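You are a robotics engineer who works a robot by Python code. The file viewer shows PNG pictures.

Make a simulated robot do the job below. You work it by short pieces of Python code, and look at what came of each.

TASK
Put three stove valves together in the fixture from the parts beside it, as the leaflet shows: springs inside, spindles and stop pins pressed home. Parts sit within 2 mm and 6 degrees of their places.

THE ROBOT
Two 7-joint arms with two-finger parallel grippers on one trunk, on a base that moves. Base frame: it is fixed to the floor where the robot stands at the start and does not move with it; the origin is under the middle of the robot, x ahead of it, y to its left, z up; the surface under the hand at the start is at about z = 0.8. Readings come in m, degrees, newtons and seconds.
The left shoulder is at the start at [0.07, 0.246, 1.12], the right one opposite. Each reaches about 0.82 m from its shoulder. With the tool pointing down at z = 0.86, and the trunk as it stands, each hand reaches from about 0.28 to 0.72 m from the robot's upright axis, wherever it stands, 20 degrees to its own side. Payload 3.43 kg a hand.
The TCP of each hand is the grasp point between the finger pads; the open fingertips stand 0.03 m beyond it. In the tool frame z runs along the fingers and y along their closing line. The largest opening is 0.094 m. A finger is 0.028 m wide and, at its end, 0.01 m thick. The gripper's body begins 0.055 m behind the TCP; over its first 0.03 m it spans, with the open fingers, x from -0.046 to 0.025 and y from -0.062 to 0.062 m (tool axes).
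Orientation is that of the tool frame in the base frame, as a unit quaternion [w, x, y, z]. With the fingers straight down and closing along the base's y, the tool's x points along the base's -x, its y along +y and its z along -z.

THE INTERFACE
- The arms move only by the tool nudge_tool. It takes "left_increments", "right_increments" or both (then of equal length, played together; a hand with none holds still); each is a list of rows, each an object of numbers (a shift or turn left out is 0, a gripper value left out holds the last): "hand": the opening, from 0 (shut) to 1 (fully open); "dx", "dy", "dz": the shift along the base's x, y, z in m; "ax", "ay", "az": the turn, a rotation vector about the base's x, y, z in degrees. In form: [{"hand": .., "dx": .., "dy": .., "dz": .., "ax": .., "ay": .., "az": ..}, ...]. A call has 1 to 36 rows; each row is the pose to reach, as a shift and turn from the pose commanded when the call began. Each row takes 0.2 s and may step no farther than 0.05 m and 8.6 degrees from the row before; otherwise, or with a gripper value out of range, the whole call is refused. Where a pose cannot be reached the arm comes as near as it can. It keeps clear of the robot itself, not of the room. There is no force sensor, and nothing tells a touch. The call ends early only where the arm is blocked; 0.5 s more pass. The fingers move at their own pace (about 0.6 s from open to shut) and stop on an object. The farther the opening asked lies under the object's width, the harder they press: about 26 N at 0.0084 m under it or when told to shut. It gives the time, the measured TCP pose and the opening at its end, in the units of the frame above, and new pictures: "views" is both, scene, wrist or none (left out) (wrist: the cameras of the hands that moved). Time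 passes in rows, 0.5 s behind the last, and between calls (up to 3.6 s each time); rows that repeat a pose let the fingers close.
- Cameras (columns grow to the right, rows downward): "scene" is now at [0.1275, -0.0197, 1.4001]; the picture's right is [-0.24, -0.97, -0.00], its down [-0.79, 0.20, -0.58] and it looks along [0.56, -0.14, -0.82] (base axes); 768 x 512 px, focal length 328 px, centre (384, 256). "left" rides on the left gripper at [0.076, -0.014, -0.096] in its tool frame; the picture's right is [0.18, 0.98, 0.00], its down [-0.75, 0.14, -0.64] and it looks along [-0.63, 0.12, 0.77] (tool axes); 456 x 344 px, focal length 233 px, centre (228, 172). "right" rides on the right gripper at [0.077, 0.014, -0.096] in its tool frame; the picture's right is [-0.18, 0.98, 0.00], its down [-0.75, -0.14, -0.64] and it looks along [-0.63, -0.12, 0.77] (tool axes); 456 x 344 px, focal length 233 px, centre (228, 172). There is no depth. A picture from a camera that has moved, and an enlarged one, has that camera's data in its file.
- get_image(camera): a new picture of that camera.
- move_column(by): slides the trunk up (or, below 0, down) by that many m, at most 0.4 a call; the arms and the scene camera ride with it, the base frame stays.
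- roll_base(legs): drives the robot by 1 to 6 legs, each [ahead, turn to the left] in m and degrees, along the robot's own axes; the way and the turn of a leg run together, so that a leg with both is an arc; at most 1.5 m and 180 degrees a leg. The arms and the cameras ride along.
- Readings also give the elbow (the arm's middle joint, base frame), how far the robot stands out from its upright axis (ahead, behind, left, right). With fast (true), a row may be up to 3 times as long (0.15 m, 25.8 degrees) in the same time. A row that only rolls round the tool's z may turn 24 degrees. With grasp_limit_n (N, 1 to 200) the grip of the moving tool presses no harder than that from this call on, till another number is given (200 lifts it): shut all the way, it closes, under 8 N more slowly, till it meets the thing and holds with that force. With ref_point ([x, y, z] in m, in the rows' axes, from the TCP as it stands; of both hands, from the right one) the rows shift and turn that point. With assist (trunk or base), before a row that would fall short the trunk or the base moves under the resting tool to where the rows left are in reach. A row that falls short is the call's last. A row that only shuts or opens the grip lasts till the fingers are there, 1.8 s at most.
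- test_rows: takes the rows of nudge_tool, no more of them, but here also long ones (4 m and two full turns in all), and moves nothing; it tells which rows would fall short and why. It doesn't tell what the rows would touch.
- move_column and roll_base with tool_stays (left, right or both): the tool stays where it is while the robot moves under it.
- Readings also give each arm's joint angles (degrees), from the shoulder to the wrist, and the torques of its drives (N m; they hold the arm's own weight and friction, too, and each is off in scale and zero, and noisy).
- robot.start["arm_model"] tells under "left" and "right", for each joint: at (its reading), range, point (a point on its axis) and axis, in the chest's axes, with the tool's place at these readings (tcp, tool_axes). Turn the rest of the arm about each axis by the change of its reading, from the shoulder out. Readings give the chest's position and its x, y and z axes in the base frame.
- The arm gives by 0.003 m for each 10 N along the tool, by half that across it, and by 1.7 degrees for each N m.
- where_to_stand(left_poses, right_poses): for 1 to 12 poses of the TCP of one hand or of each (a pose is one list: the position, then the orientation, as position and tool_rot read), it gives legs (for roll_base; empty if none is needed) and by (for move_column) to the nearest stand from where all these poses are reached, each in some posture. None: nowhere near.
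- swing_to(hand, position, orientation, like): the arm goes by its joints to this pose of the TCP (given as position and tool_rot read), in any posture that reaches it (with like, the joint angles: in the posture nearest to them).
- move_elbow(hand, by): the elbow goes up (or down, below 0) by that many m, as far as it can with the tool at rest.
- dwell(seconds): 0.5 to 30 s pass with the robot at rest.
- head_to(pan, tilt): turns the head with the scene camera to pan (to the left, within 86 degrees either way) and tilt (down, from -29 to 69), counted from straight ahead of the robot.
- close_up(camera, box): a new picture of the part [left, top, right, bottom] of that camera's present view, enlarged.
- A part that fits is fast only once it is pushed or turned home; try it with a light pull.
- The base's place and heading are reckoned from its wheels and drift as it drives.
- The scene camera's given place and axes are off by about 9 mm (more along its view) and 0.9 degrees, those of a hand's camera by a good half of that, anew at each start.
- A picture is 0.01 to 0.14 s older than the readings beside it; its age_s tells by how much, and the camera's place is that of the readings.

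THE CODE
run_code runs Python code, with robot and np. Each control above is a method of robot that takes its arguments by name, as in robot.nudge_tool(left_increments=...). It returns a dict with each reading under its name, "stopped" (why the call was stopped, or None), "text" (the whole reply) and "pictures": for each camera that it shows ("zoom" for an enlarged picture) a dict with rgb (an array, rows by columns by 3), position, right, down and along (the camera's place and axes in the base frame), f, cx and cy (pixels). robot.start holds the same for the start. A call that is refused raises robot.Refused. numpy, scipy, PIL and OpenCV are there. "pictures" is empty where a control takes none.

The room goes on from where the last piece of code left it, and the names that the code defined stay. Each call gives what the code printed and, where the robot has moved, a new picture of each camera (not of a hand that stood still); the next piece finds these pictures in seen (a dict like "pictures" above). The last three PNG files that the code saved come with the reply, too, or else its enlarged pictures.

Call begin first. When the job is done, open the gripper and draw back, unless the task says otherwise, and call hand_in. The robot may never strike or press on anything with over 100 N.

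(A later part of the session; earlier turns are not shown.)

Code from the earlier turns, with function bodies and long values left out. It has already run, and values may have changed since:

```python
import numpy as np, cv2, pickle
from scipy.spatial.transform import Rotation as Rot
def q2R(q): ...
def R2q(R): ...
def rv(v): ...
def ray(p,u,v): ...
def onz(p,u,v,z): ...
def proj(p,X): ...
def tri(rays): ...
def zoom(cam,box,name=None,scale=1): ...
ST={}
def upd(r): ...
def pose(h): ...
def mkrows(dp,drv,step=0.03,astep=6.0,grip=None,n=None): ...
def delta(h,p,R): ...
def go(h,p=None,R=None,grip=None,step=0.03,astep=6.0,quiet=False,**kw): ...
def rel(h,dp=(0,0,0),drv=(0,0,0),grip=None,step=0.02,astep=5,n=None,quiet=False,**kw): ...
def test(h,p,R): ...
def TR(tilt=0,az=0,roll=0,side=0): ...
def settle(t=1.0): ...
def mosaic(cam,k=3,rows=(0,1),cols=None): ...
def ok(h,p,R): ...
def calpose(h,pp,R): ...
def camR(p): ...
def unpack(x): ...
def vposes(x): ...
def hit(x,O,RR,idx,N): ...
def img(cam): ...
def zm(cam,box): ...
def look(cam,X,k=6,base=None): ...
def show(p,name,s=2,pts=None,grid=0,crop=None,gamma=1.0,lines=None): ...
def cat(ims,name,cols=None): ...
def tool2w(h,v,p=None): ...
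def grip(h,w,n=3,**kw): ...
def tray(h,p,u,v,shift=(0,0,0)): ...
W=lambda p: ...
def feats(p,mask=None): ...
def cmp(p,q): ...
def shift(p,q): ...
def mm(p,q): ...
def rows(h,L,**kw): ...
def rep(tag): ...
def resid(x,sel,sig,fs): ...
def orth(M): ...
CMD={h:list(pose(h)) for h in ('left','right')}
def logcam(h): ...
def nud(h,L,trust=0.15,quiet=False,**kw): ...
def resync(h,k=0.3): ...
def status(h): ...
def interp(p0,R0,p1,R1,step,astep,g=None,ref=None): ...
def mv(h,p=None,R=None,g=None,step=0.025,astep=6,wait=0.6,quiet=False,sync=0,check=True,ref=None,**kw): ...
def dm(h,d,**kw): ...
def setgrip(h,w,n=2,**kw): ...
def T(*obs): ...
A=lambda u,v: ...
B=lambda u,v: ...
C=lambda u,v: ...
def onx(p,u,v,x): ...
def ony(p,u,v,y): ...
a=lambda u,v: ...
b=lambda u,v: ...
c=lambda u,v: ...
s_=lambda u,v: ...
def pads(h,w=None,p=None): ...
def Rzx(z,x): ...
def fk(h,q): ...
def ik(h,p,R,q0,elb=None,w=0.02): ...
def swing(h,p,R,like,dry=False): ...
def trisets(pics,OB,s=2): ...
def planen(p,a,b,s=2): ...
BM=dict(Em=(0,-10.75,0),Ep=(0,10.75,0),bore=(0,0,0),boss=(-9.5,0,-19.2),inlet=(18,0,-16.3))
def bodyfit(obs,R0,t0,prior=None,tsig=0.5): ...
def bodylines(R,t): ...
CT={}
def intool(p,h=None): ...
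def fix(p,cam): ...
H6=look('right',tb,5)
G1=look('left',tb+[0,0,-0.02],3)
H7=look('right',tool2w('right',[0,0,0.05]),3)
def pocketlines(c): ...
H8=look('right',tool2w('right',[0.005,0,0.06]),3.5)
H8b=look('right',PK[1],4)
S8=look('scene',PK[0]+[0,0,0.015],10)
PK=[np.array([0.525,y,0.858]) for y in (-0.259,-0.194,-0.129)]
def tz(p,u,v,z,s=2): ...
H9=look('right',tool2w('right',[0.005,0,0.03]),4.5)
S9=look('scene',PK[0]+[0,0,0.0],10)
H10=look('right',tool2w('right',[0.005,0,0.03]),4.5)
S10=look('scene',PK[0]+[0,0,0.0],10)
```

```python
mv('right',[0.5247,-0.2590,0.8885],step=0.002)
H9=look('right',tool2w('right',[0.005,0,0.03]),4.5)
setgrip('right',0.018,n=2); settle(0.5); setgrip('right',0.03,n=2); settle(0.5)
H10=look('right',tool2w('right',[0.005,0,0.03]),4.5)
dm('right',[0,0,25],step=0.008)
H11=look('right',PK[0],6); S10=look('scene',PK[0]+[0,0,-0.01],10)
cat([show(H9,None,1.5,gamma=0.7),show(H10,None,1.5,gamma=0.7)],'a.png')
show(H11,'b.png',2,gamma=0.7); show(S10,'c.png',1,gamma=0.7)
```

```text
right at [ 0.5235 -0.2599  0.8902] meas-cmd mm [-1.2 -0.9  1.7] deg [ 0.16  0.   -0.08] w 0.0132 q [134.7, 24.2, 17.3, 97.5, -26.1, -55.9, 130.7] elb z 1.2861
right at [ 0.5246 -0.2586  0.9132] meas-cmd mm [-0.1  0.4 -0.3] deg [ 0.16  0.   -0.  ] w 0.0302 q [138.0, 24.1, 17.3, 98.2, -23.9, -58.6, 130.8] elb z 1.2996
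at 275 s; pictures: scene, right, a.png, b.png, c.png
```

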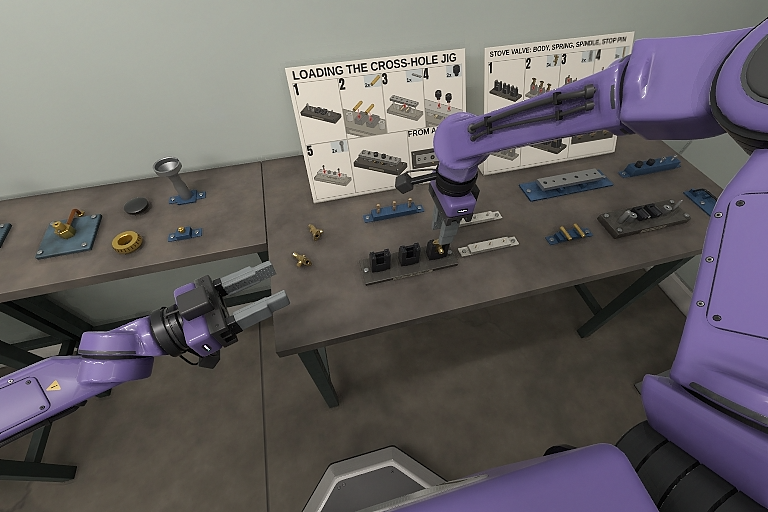

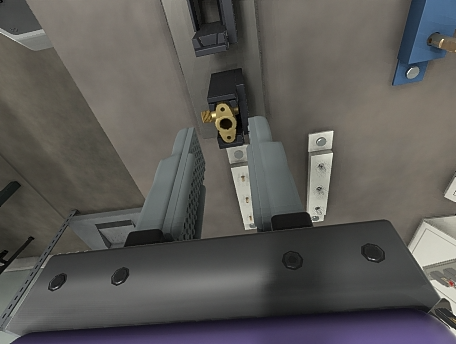

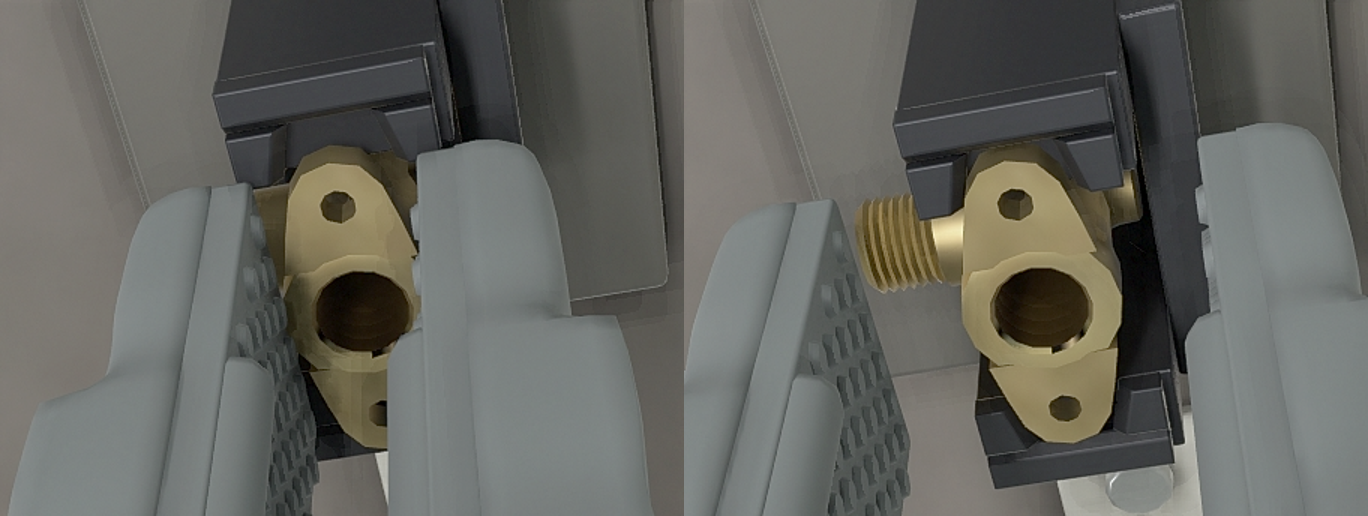

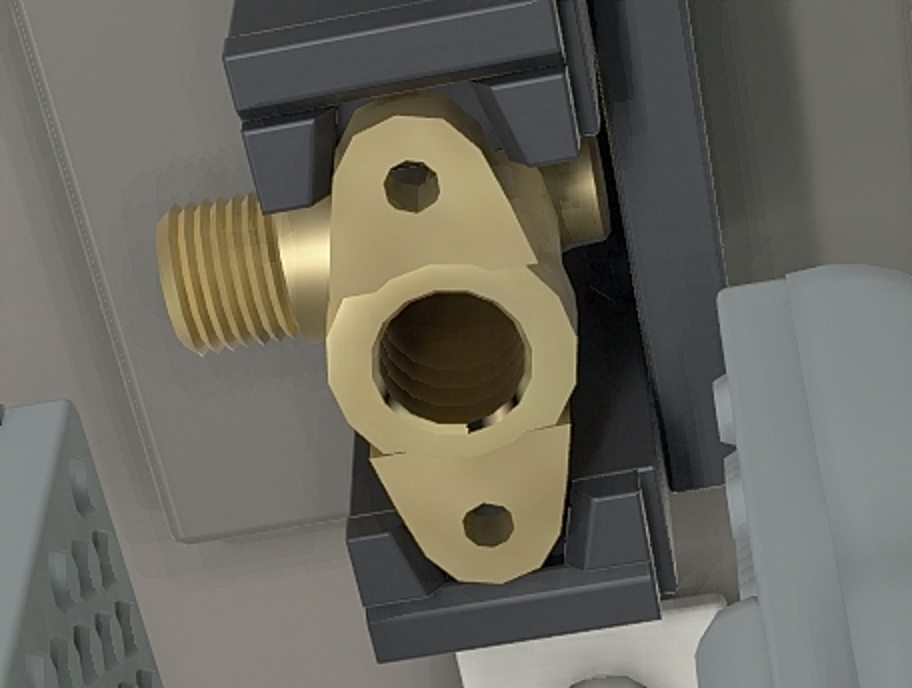

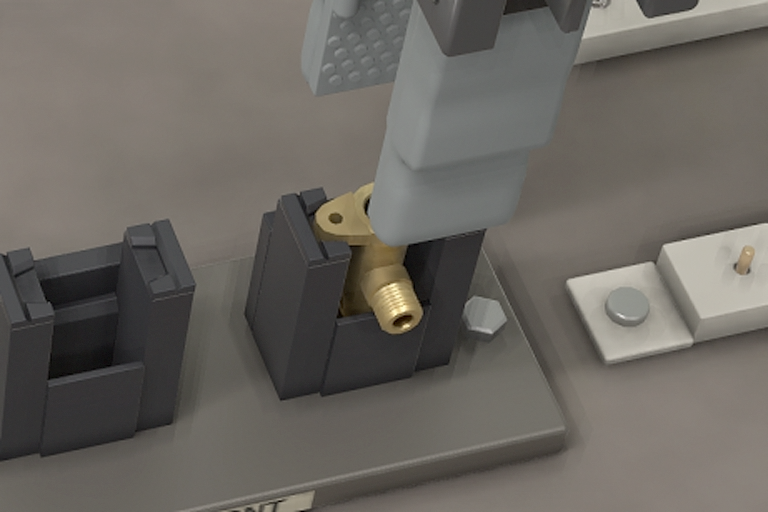

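```python
mv('right',[0.50,-0.30,1.02],TR(0,-30))
pp=np.array([0.48,0.10,1.02])
q,e,el=ik('left',pp,TR(0),np.array([122,16,64,101,-36,-84,73.]),np.array([0.28,0.36,1.28])); print(q,e,el)
swing('left',pp,TR(0),q,dry=True)
print(test('left',pp,TR(0)))
```

```text
right at [ 0.5005 -0.2998  1.0201] meas-cmd mm [0.5 0.2 0.1] deg [-0.39 -0.13 -0.13] w 0.0302 q [149.5, 43.0, 26.7, 101.5, -28.0, -85.4, 83.8] elb z 1.2955
[130.6  28.2  56.7 100.6 -30.2 -89.1  83.4] 0.0 [0.2819 0.3615 1.2817]
path box [0.4165 0.0745 0.947 ] [0.5375 0.1002 1.0199]
every row is in reach
at 278 s; pictures: scene, right
```

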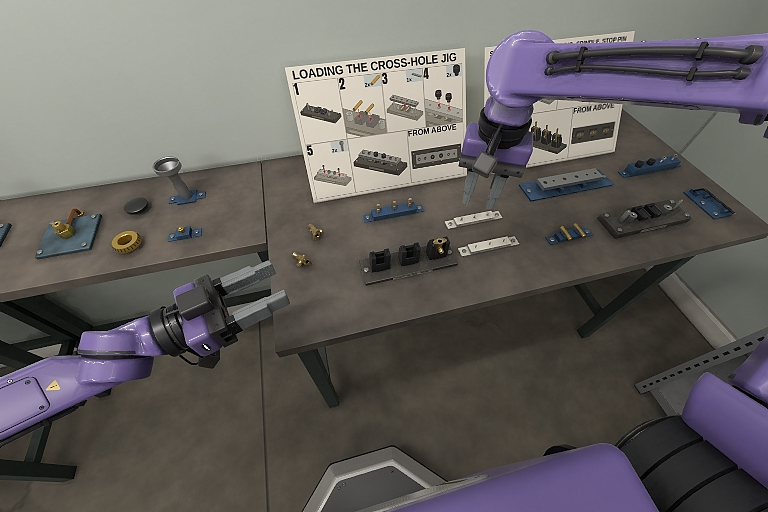

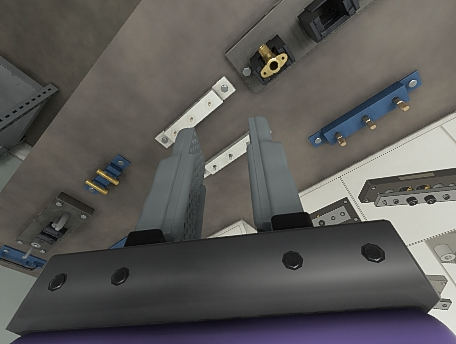

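```python
swing('left',pp,TR(0),q)
B=np.array([0.5916,0.0328,0.81])
mv('left',B+[0,0,0.10],TR(0,30),g=0.06); mv('left',B+[0,0,0.07]); logcam('left')
L1=look('left',B,4)
mv('left',B+[0,0,0.07],TR(0,-40)); logcam('left')
L2=look('left',B,4)
show(L1,'a.png',2); show(L2,'b.png',2)
```

```text
path box [0.4165 0.0745 0.947 ] [0.5375 0.1002 1.0199]
left at [0.481  0.0993 1.02  ] meas-cmd mm [ 1.  -0.7  0. ] deg [ 0.    0.11 -0.11] w 0.0497 q [133.6, 26.5, 53.2, 100.7, -27.9, -86.3, 80.5] elb z 1.2929
left at [0.5912 0.0336 0.9086] meas-cmd mm [-0.4  0.8 -1.4] deg [0.   0.   0.13] w 0.0598 q [112.1, 2.4, 47.2, 63.4, -25.8, -79.7, 96.4] elb z 1.2091
left at [0.592  0.0344 0.8795] meas-cmd mm [ 0.4  1.6 -0.5] deg [0.   0.   0.13] w 0.0598 q [109.1, 1.2, 45.6, 62.1, -27.3, -76.4, 95.0] elb z 1.1953
left at [0.5907 0.0327 0.8793] meas-cmd mm [-0.9 -0.1 -0.7] deg [0.   0.   0.12] w 0.0598 q [101.9, 6.4, 59.7, 61.9, -40.2, -84.6, 32.6] elb z 1.1652
at 290 s; pictures: scene, left, a.png, b.png
```

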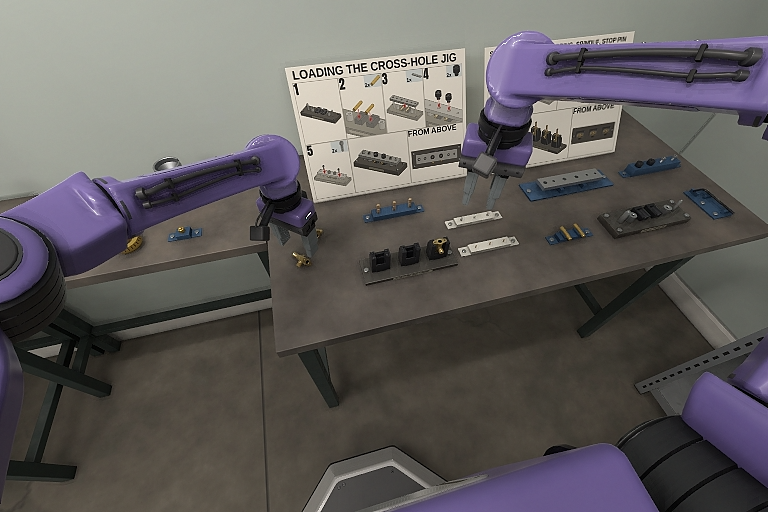

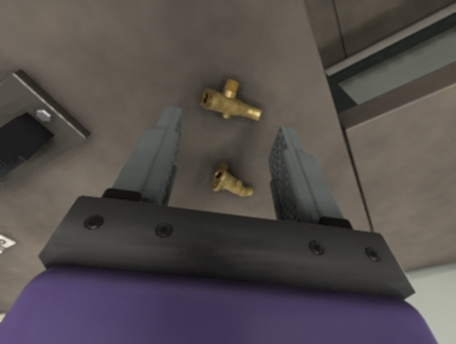

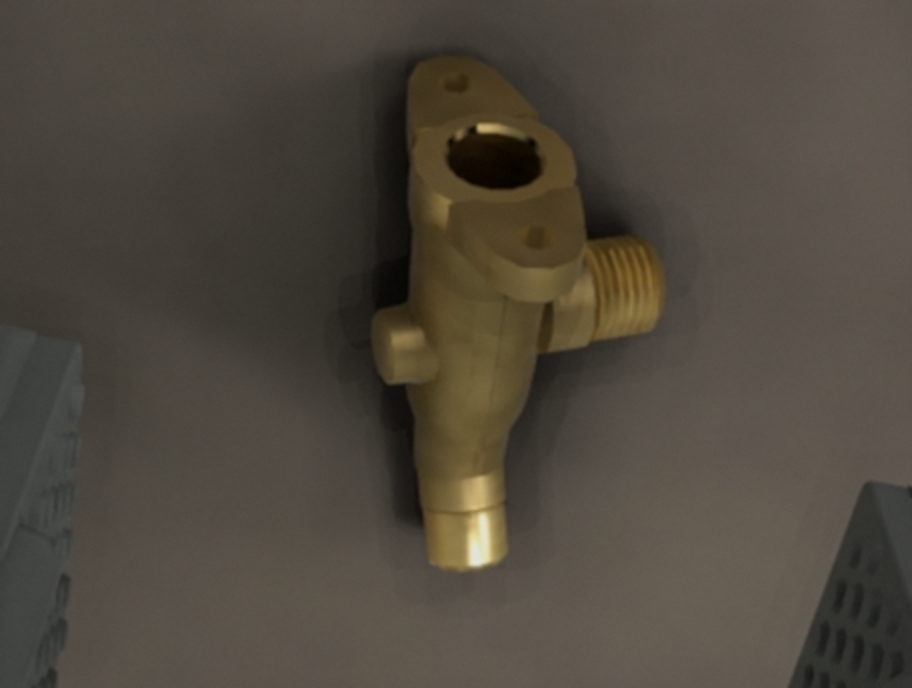

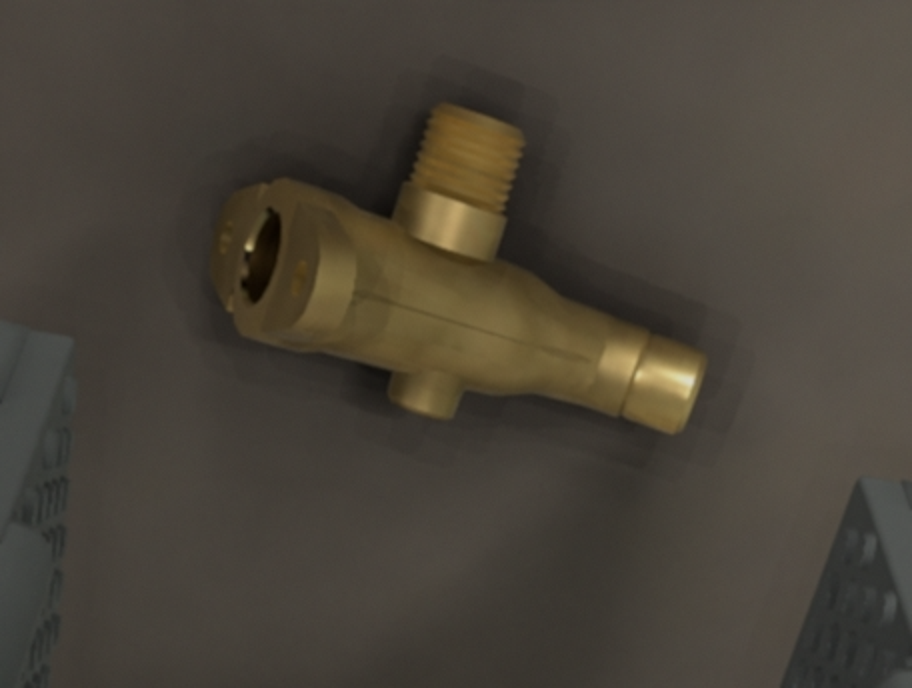

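```python
Z0=np.array([-0.7,-0.7,0.3]); R0=Rzx(Z0,[-0.6,0.6,-0.4])
BM['outlet']=(0,-7,-45)
Rb,tb=bodyfit([(L1,2,dict(Ep=(456,83),Em=(536,237),bore=(494,156),boss=(385,346),inlet=(650,283))),(L2,2,dict(Ep=(226,238),Em=(298,278),bore=(261,254),boss=(422,406),inlet=(483,120)))],R0,B+Z0*0.02,tsig=0.4); print(Rb,tb)
Xo,res=T((L1,2,468,556),(L2,2,692,393)); print(Xo,res,Rb.T@(Xo-tb)*1000)
for z in (-25,-30,-35): print(tb+Rb[:,2]*z/1000)
Zh=Rb[:,2]*[1,1,0]; Zh/=np.linalg.norm(Zh); print(np.degrees(np.arctan2(-Zh[1],-Zh[0])))
```

```text
fit cost 14.7 sd [0.34 0.35 0.38 0.36 0.3  0.8 ]
[[-0.6252 -0.0168 -0.7803]
 [ 0.7092 -0.4297 -0.559 ]
 [-0.3259 -0.9028  0.2806]] [0.574  0.0225 0.8153]
[0.6094 0.0502 0.8068] [0.46 0.46] [  0.2275  -4.8143 -45.4422]
[0.5935 0.0365 0.8083]
[0.5974 0.0393 0.8069]
[0.6013 0.0421 0.8055]
35.617554318617216
at 290 s; pictures: none, as the robot has not moved
```

```python
G=tb-Zh*0.0385; az=np.degrees(np.arctan2(-Zh[1],-Zh[0]))
mv('left',[G[0],G[1],0.875],TR(0,az),g=0.034)
mv('left',[G[0],G[1],0.846],step=0.008)
q=look('left',tool2w('left',[0.005,0,0.035]),3)
low=[[X+[0,0,-0.013] for X in L] for L in pads('left',p=q)]
show(q,'a.png',2,lines=pads('left',p=q)+low+bodylines(Rb,tb))
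```

```text
left at [0.6057 0.0454 0.8748] meas-cmd mm [ 0.4  0.4 -0.2] deg [-0.11  0.33 -0.09] w 0.0337 q [106.8, 1.1, 45.2, 57.7, -26.3, -77.7, 97.6] elb z 1.1827
left at [0.6056 0.0437 0.8468] meas-cmd mm [ 0.3 -1.3  0.8] deg [-0.11  0.33 -0.09] w 0.0337 q [103.7, -0.1, 43.7, 56.0, -27.5, -74.8, 96.3] elb z 1.1686
at 295 s; pictures: scene, left, a.png
```

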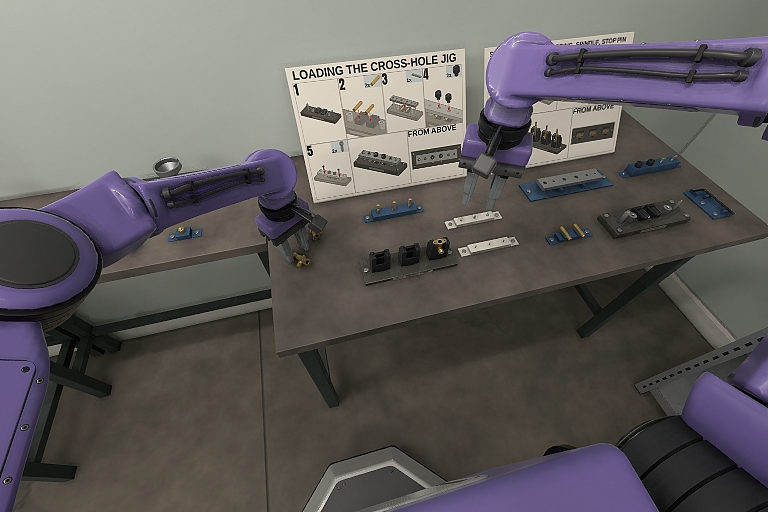

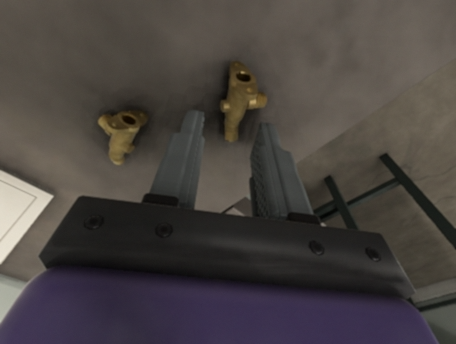

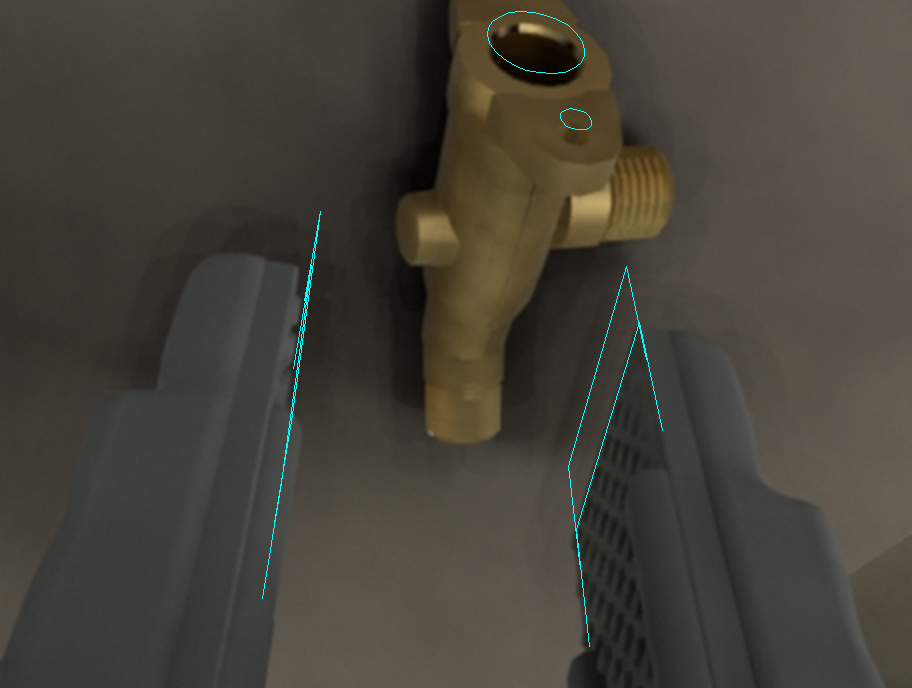

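```python
LF1=q
G=tb-Zh*0.040
mv('left',[G[0],G[1],0.8335],step=0.005)
print(setgrip('left',0.0,n=3,grasp_limit_n=25)); settle(0.6); print(ST['left_width'])
q0=look('left',tool2w('left',[0.02,0,0.02]),3)
dm('left',[0,0,40],step=0.012)
q=look('left',tool2w('left',[0.02,0,0.02]),3)
cat([show(q0,None,1.5),show(q,None,1.5)],'a.png')
```

```text
left at [0.6078 0.0468 0.8329] meas-cmd mm [ 1.3  1.  -0.6] deg [-0.21  0.29 -0.09] w 0.0337 q [102.2, -0.5, 43.1, 54.8, -27.9, -73.8, 95.4] elb z 1.1599
0.0107
0.0107
left at [0.6068 0.0455 0.8735] meas-cmd mm [ 0.3 -0.3  0. ] deg [-0.21  0.29 -0.09] w 0.0 q [106.2, 1.0, 45.3, 56.9, -26.5, -77.8, 97.4] elb z 1.1847
at 300 s; pictures: scene, left, a.png
```

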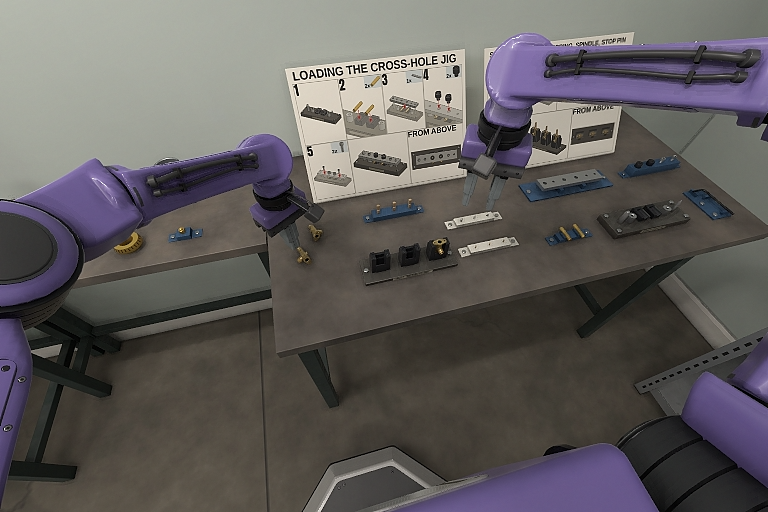

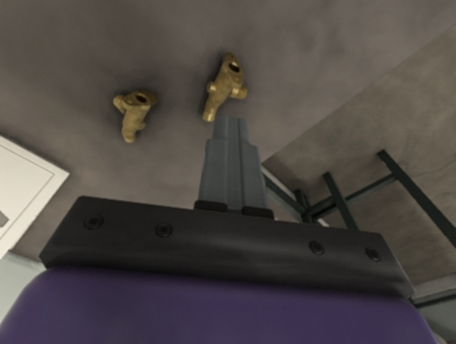

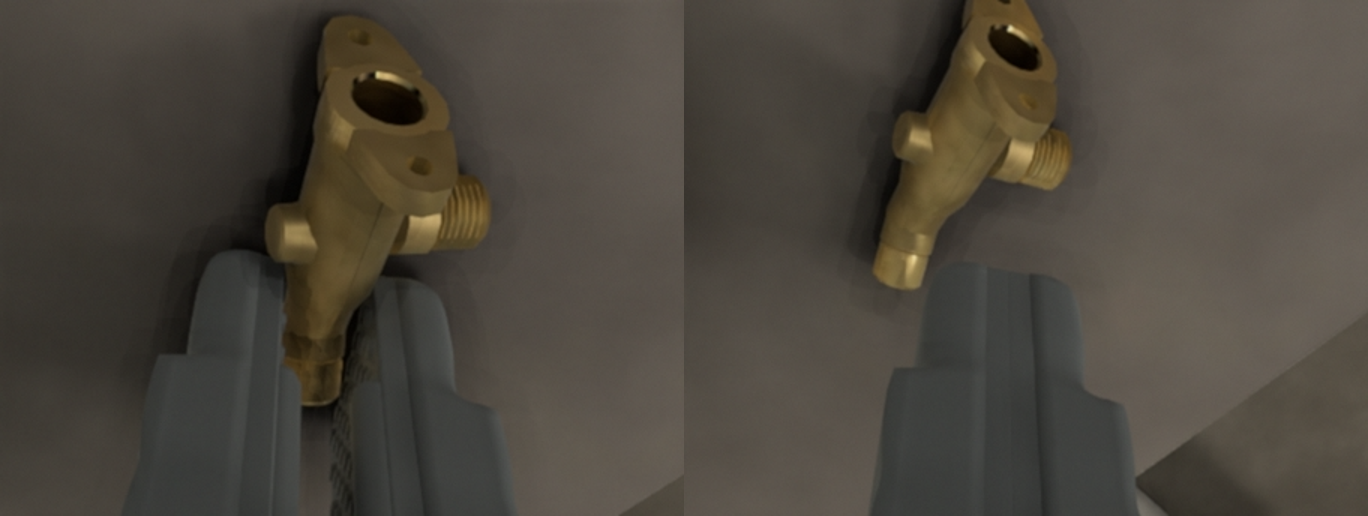

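```python
rs=[]
for p,u,v,s,xx in ((LF1,298,266,-1,1),(LF1,643,330,1,1),(L1,82,345,-1,1),(L1,868,483,1,1),(L2,74,338,-1,1),(L2,860,480,1,1),(G1,270,177,-1,1),(G1,766,264,1,1),(G1,693,470,1,-1)):
    o,d=ray(intool(p),u/2,v/2); rs.append((np.array([xx*0.0132,s*(p['widths']['left']/2+0.0007),0.0305]),d))
X,res=tri(rs); print(X*1000,np.round(np.array(res)*1000,2),CT['left'][0]*1000)
CT['left'][0]=X.copy()
def toolfit(p,s,D,R0,t0,zprior=None):
    q=intool(p); return bodyfit([(q,s,D)],R0,t0,tsig=0.01)
P0,R0_=q0['poses']['left']
Rt,tt=toolfit(q0,1.5,dict(Ep=(361,38),Em=(421,166),bore=(388,99),boss=(277,232),inlet=(478,213),),R0_.T@Rb,R0_.T@(tb-P0)); print(Rt,tt*1000)
for z in (-22,-26,-30): print(z,(tt+Rt[:,2]*z/1000)*1000)
setgrip('left',0.05); settle(0.3)
L1=look('left',tb+[0.01,0.01,0],4); show(L1,'a.png',2)
```

```text
[ 77.1038 -14.0671 -99.5467] [0.27 0.53 0.21 0.17 0.23 0.27 0.1  0.03 0.54] [ 76.3073 -14.6284 -99.1334]
fit cost 3.2 sd [0.52 0.53 0.55 0.36 0.16 1.07]
[[ 0.0455  0.2838  0.9578]
 [ 0.9415 -0.3327  0.0539]
 [ 0.3339  0.8993 -0.2823]] [40.2425  1.2885 18.7874]
-22 [19.1708  0.1031 24.9987]
-26 [15.3396 -0.1124 26.128 ]
-30 [11.5084 -0.3279 27.2573]
Traceback (most recent call last):
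  File "code57", line 12, in <module>
    setgrip('left',0.05); settle(0.3)
                          ~~~~~~^^^^^
  File "code8", line 3, in settle
    return upd(robot.dwell(seconds=t))
               ~~~~~~~~~~~^^^^^^^^^^^
Refused: 0.3 is not a number from 0.5 to 30
at 301 s; pictures: scene, left
```

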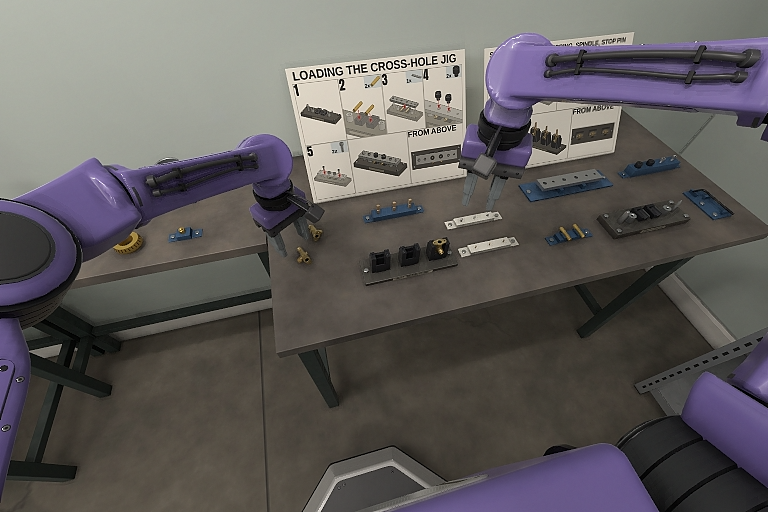

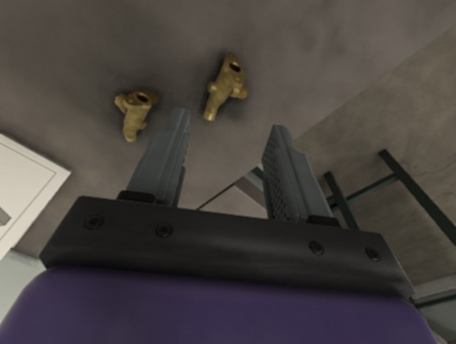

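```python
settle(0.5)
L1=look('left',tb+[0.012,0.004,0],4); show(L1,'a.png',2)
mv('left',[0.595,0.035,0.875],TR(0,-30),g=0.06)
L2=look('left',tb+[0.016,0.004,-0.005],4); show(L2,'b.png',2)
```

```text
left at [0.5943 0.0355 0.8759] meas-cmd mm [-0.7  0.5  0.9] deg [-0.22  0.06 -0.02] w 0.0603 q [103.1, 5.3, 56.2, 61.0, -37.3, -82.4, 40.0] elb z 1.1714
at 305 s; pictures: scene, left, a.png, b.png
```

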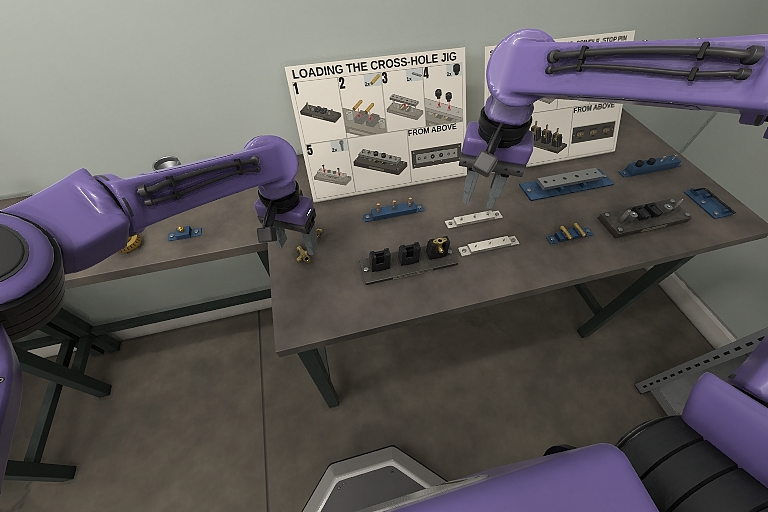

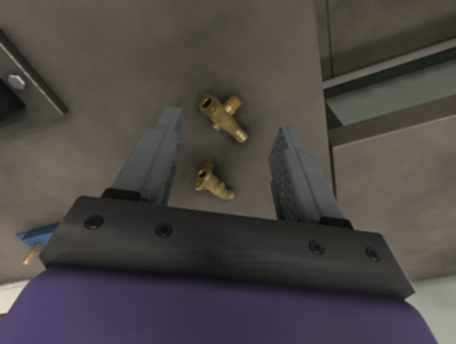

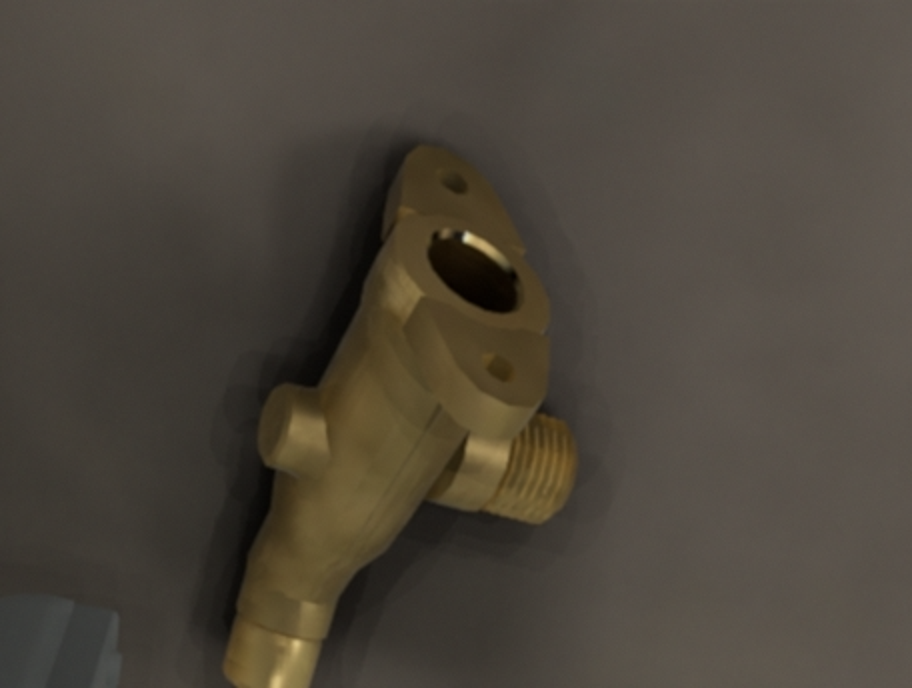

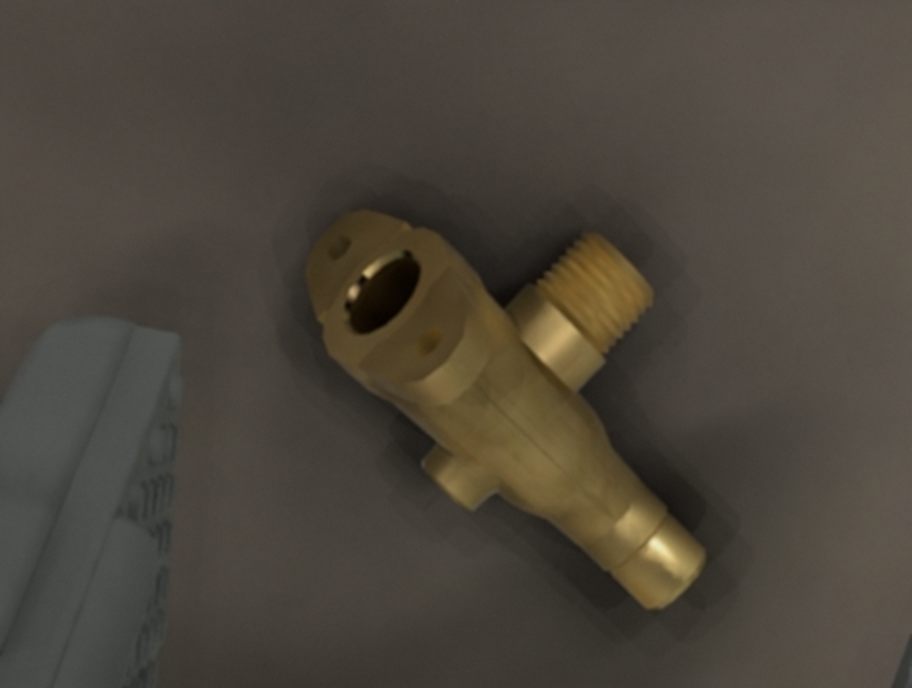

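```python
Rb,tb=bodyfit([(L1,2,dict(Ep=(454,182),Em=(499,368),bore=(474,271),boss=(275,427),inlet=(553,470))),(L2,2,dict(Ep=(339,247),Em=(428,344),bore=(383,293),boss=(446,484),inlet=(623,265)))],Rb,tb,tsig=0.4); print(Rb,tb)
Zh=Rb[:,2]*[1,1,0]; Zh/=np.linalg.norm(Zh); az=np.degrees(np.arctan2(-Zh[1],-Zh[0])); print(az)
G=tb-Zh*0.0365
mv('left',[G[0],G[1],0.870],TR(0,az),g=0.044)
mv('left',[G[0],G[1],0.837],step=0.006)
q0=look('left',tool2w('left',[0.02,0,0.02]),3.5)
show(q0,'a.png',2,lines=pads('left',p=q0)+bodylines(Rb,tb))
```

```text
fit cost 11.8 sd [0.34 0.36 0.39 0.36 0.29 0.81]
[[-0.3717 -0.1626 -0.914 ]
 [ 0.8699 -0.4047 -0.2818]
 [-0.324  -0.8999  0.2919]] [0.581  0.0233 0.8158]
17.136849678233776
left at [0.6161 0.0346 0.8698] meas-cmd mm [ 0.2  0.5 -0.2] deg [-0.1  -0.13 -0.11] w 0.0443 q [102.6, -0.5, 49.2, 51.5, -29.2, -80.9, 80.2] elb z 1.1674
left at [0.6174 0.035  0.8366] meas-cmd mm [ 1.5  0.9 -0.4] deg [-0.1  -0.13 -0.11] w 0.0443 q [98.9, -1.9, 47.5, 49.1, -30.5, -77.6, 78.4] elb z 1.147
at 310 s; pictures: scene, left, a.png
```

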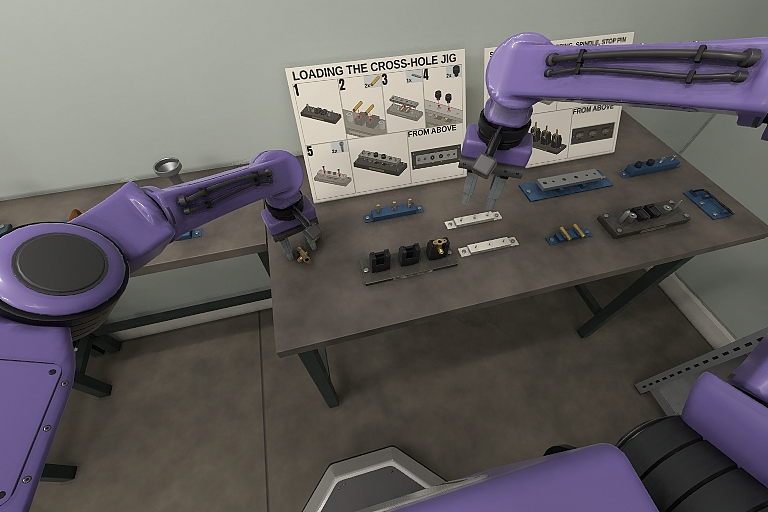

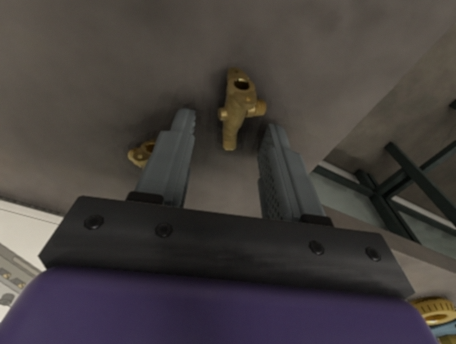

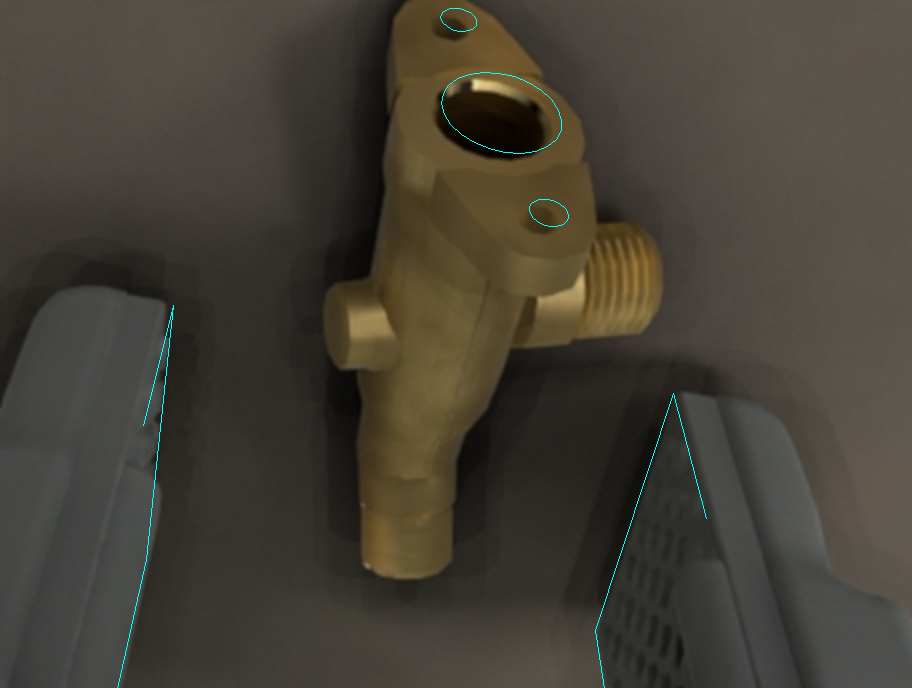

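```python
P0,R0_=q0['poses']['left']
print(tz(q0,345,369,P0[2]-0.8135), tz(q0,637,335,P0[2]-0.806))
mv('left',[G[0],G[1],0.8325],step=0.003)
print(setgrip('left',0.0,n=3,grasp_limit_n=25)); settle(0.6); print(ST['left_width'])
q0=look('left',tool2w('left',[0.02,0,0.02]),3)
dm('left',[0,0,10],step=0.003)
q=look('left',tool2w('left',[0.02,0,0.02]),3)
cat([show(q0,None,1.5),show(q,None,1.5)],'a.png')
```

```text
[13.8893 -7.1922 23.1618] [17.9163 17.4513 30.6618]
left at [0.6176 0.034  0.8313] meas-cmd mm [ 1.7 -0.1 -1.2] deg [-0.1  -0.13 -0.11] w 0.0443 q [98.4, -2.1, 47.3, 48.7, -30.7, -77.3, 78.1] elb z 1.1435
0.012
0.012
left at [0.6156 0.0344 0.8424] meas-cmd mm [-0.3  0.3 -0.1] deg [-0.08 -0.24 -0.  ] w 0.012 q [99.8, -1.7, 47.3, 49.8, -30.0, -77.9, 78.5] elb z 1.1498
at 315 s; pictures: scene, left, a.png
```

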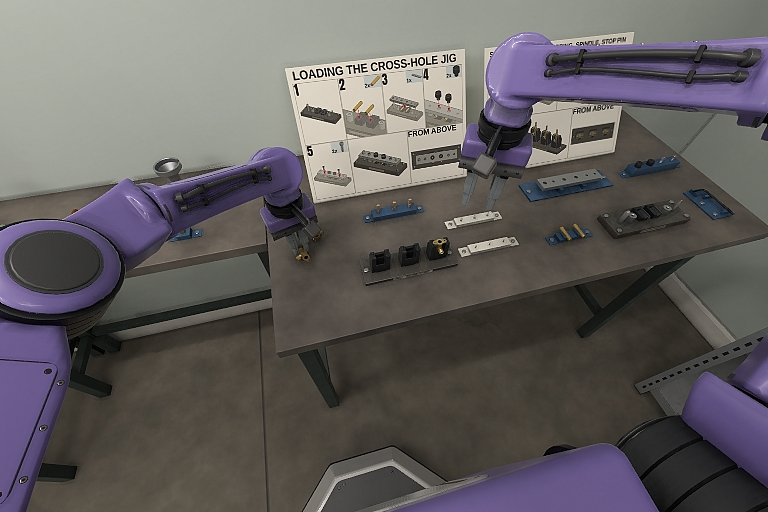

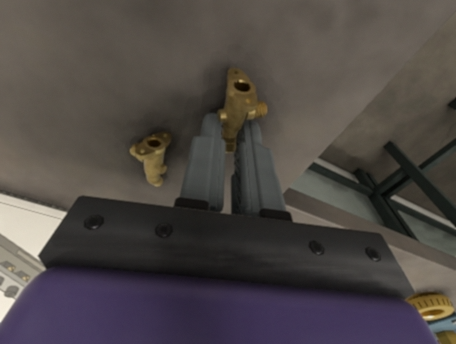

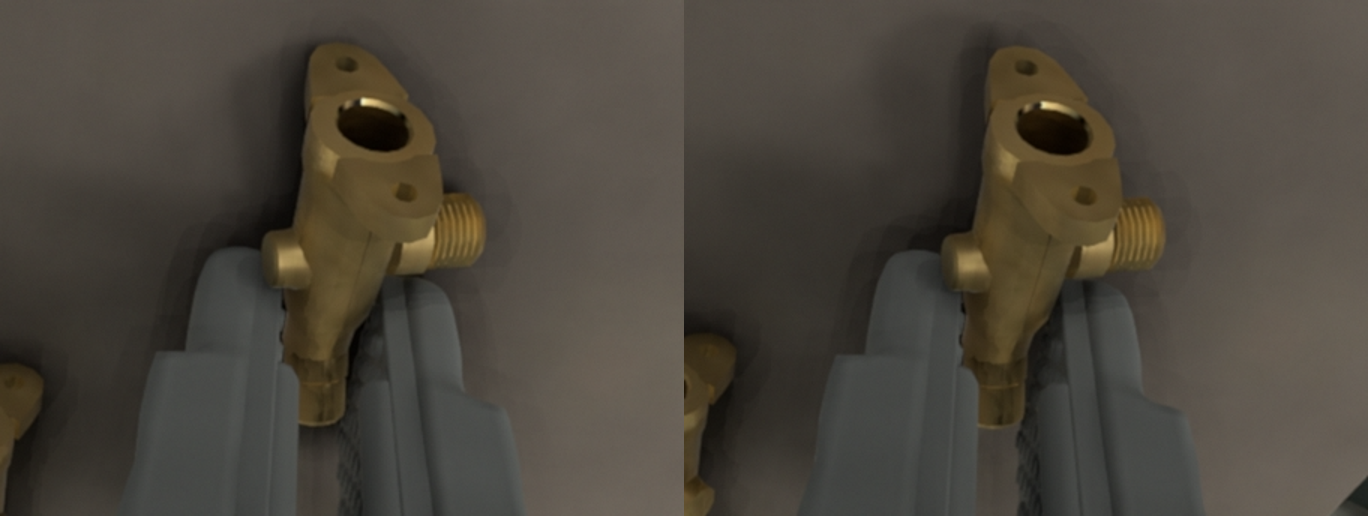

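```python
Rt,tt=toolfit(q,1.5,dict(Ep=(1026-684,68),Em=(1085-684,195),bore=(1053-684,128),boss=(951-684,262),inlet=(1153-684,232)),Rt,tt); print(Rt,tt*1000)
def upright(R,Zt):
    z=R@Zt; ax=np.cross(z,[0,0,1]); return Rot.from_rotvec(ax/np.linalg.norm(ax)*np.arccos(z[2])).as_matrix()@R
RH=upright(Rzx([0.3,-1,0],[0,0,1]),Rt[:,2])
Fl=np.array([0.46,-0.10,1.0]); PH=Fl-RH@tt
mv('left',[0.56,0.03,0.95],step=0.015)
print(test('left',PH,RH))
qq=np.array(ST['left_joint angles'])
for L in interp(*CMD['left'],PH,RH,0.05,15):
    qq,e,el=ik('left',L[0],L[1],qq); print(qq,e,el)
```

```text
fit cost 2.1 sd [0.51 0.54 0.55 0.38 0.15 1.06]
[[ 0.0953  0.271   0.9578]
 [ 0.9418 -0.3361  0.0014]
 [ 0.3223  0.902  -0.2873]] [37.1794 -0.0897 17.8305]
left at [0.5609 0.0279 0.9495] meas-cmd mm [ 0.9 -2.1 -0.5] deg [-0.03  0.23 -0.  ] w 0.012 q [118.5, 6.1, 50.4, 73.2, -26.2, -81.5, 89.3] elb z 1.2432
every row is in reach
[118.1  10.4  52.   76.5 -21.5 -76.8  94. ] 0.0 [0.3346 0.2748 1.2417]
[117.4  14.8  53.4  80.6 -18.  -70.1  97.9] 0.0 [0.3331 0.2966 1.2375]
[116.5  19.5  54.5  86.  -15.7 -61.1 101. ] 0.0 [0.3301 0.3198 1.2317]
[115.3  24.3  55.5  92.3 -14.3 -50.2 103. ] 0.0 [0.3258 0.3426 1.2236]
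[113.4  28.9  56.5  99.1 -13.4 -37.6 103.8] 0.0 [0.3212 0.3639 1.212 ]
[110.1  33.1  58.4 106.1 -12.9 -23.7 103.1] 0.0 [0.3172 0.3824 1.1951]
[104.1  36.7  62.2 112.7 -13.4  -8.8 101.2] 0.0 [0.3146 0.3978 1.1685]
[ 94.3  39.3  68.8 118.5 -17.2   6.9  99.7] 0.0 [0.3127 0.4077 1.1292]
at 317 s; pictures: scene, left
```

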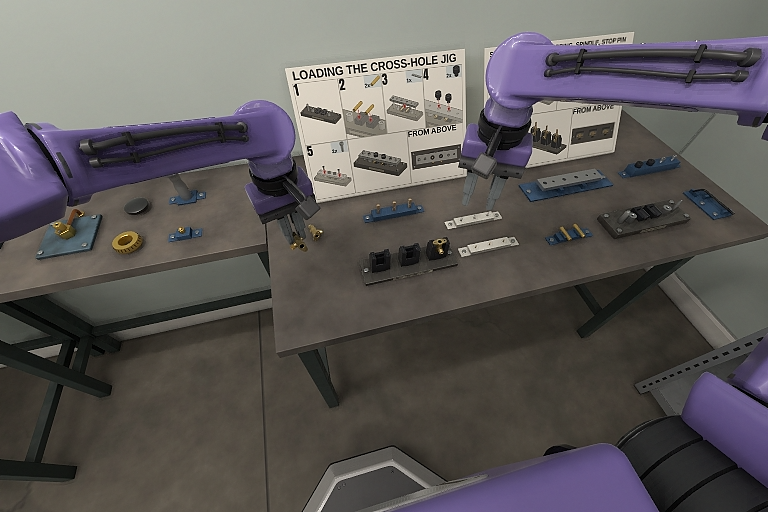

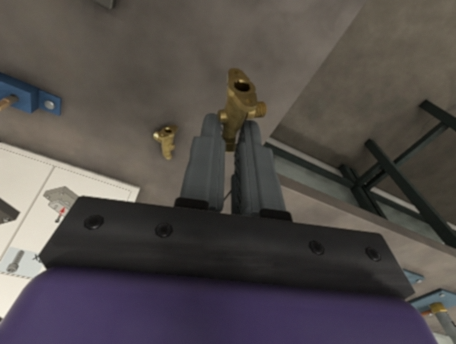

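```python
mv('right',[0.48,-0.28,1.07],TR(0,50))
mv('left',PH,RH,astep=5)
Rb=RH@Rt; tb=PH+RH@tt; azr=np.degrees(np.arctan2(Rb[1,0],Rb[0,0]))%360-90; print(Rb,azr)
mv('right',[0.46,-0.17,1.07],TR(0,azr-60))
mv('right',tb+[0,-0.005,0.065],TR(0,azr-60),g=0.04)
H1=look('right',tb,6)
mv('right',tb+[0,0,0.06],TR(0,azr))
H2=look('right',tb+[0,0,-0.003],5); G1=look('left',tb+[0,0,-0.01],4)
show(H1,'a.png',2,lines=bodylines(Rb,tb)); show(H2,'b.png',2,lines=bodylines(Rb,tb)); show(G1,'c.png',2,lines=bodylines(Rb,tb))
```

```text
right at [ 0.4795 -0.2797  1.0696] meas-cmd mm [-0.5  0.3 -0.4] deg [ 0.15 -0.06 -0.05] w 0.0302 q [144.4, 52.7, 45.8, 103.5, -27.3, -104.8, 20.5] elb z 1.2661
left at [ 0.453  -0.0722  0.9701] meas-cmd mm [1.1 1.3 0.6] deg [-0.18  0.01 -0.07] w 0.012 q [93.9, 39.5, 69.4, 118.1, -14.4, 6.2, 97.0] elb z 1.1275
[[-0.8054  0.5928 -0.    ]
 [-0.5928 -0.8054  0.    ]
 [ 0.      0.      1.    ]] 126.35286751319379
right at [ 0.4583 -0.1692  1.0711] meas-cmd mm [-1.7  0.8  1.1] deg [ 0.16 -0.03  0.14] w 0.0302 q [140.5, 40.7, 54.1, 106.9, -24.7, -98.4, 15.4] elb z 1.2929
right at [ 0.4605 -0.1043  1.0652] meas-cmd mm [0.5 0.7 0.2] deg [-0.06  0.1  -0.02] w 0.0404 q [136.9, 30.5, 58.1, 103.0, -23.5, -94.9, 19.5] elb z 1.3005
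right at [ 0.4608 -0.1001  1.0597] meas-cmd mm [ 0.8 -0.1 -0.3] deg [-0.15  0.21 -0.1 ] w 0.0404 q [124.6, 34.2, 71.5, 102.6, -28.9, -104.9, -30.2] elb z 1.2584
at 334 s; pictures: scene, right, left, a.png, b.png, c.png
```

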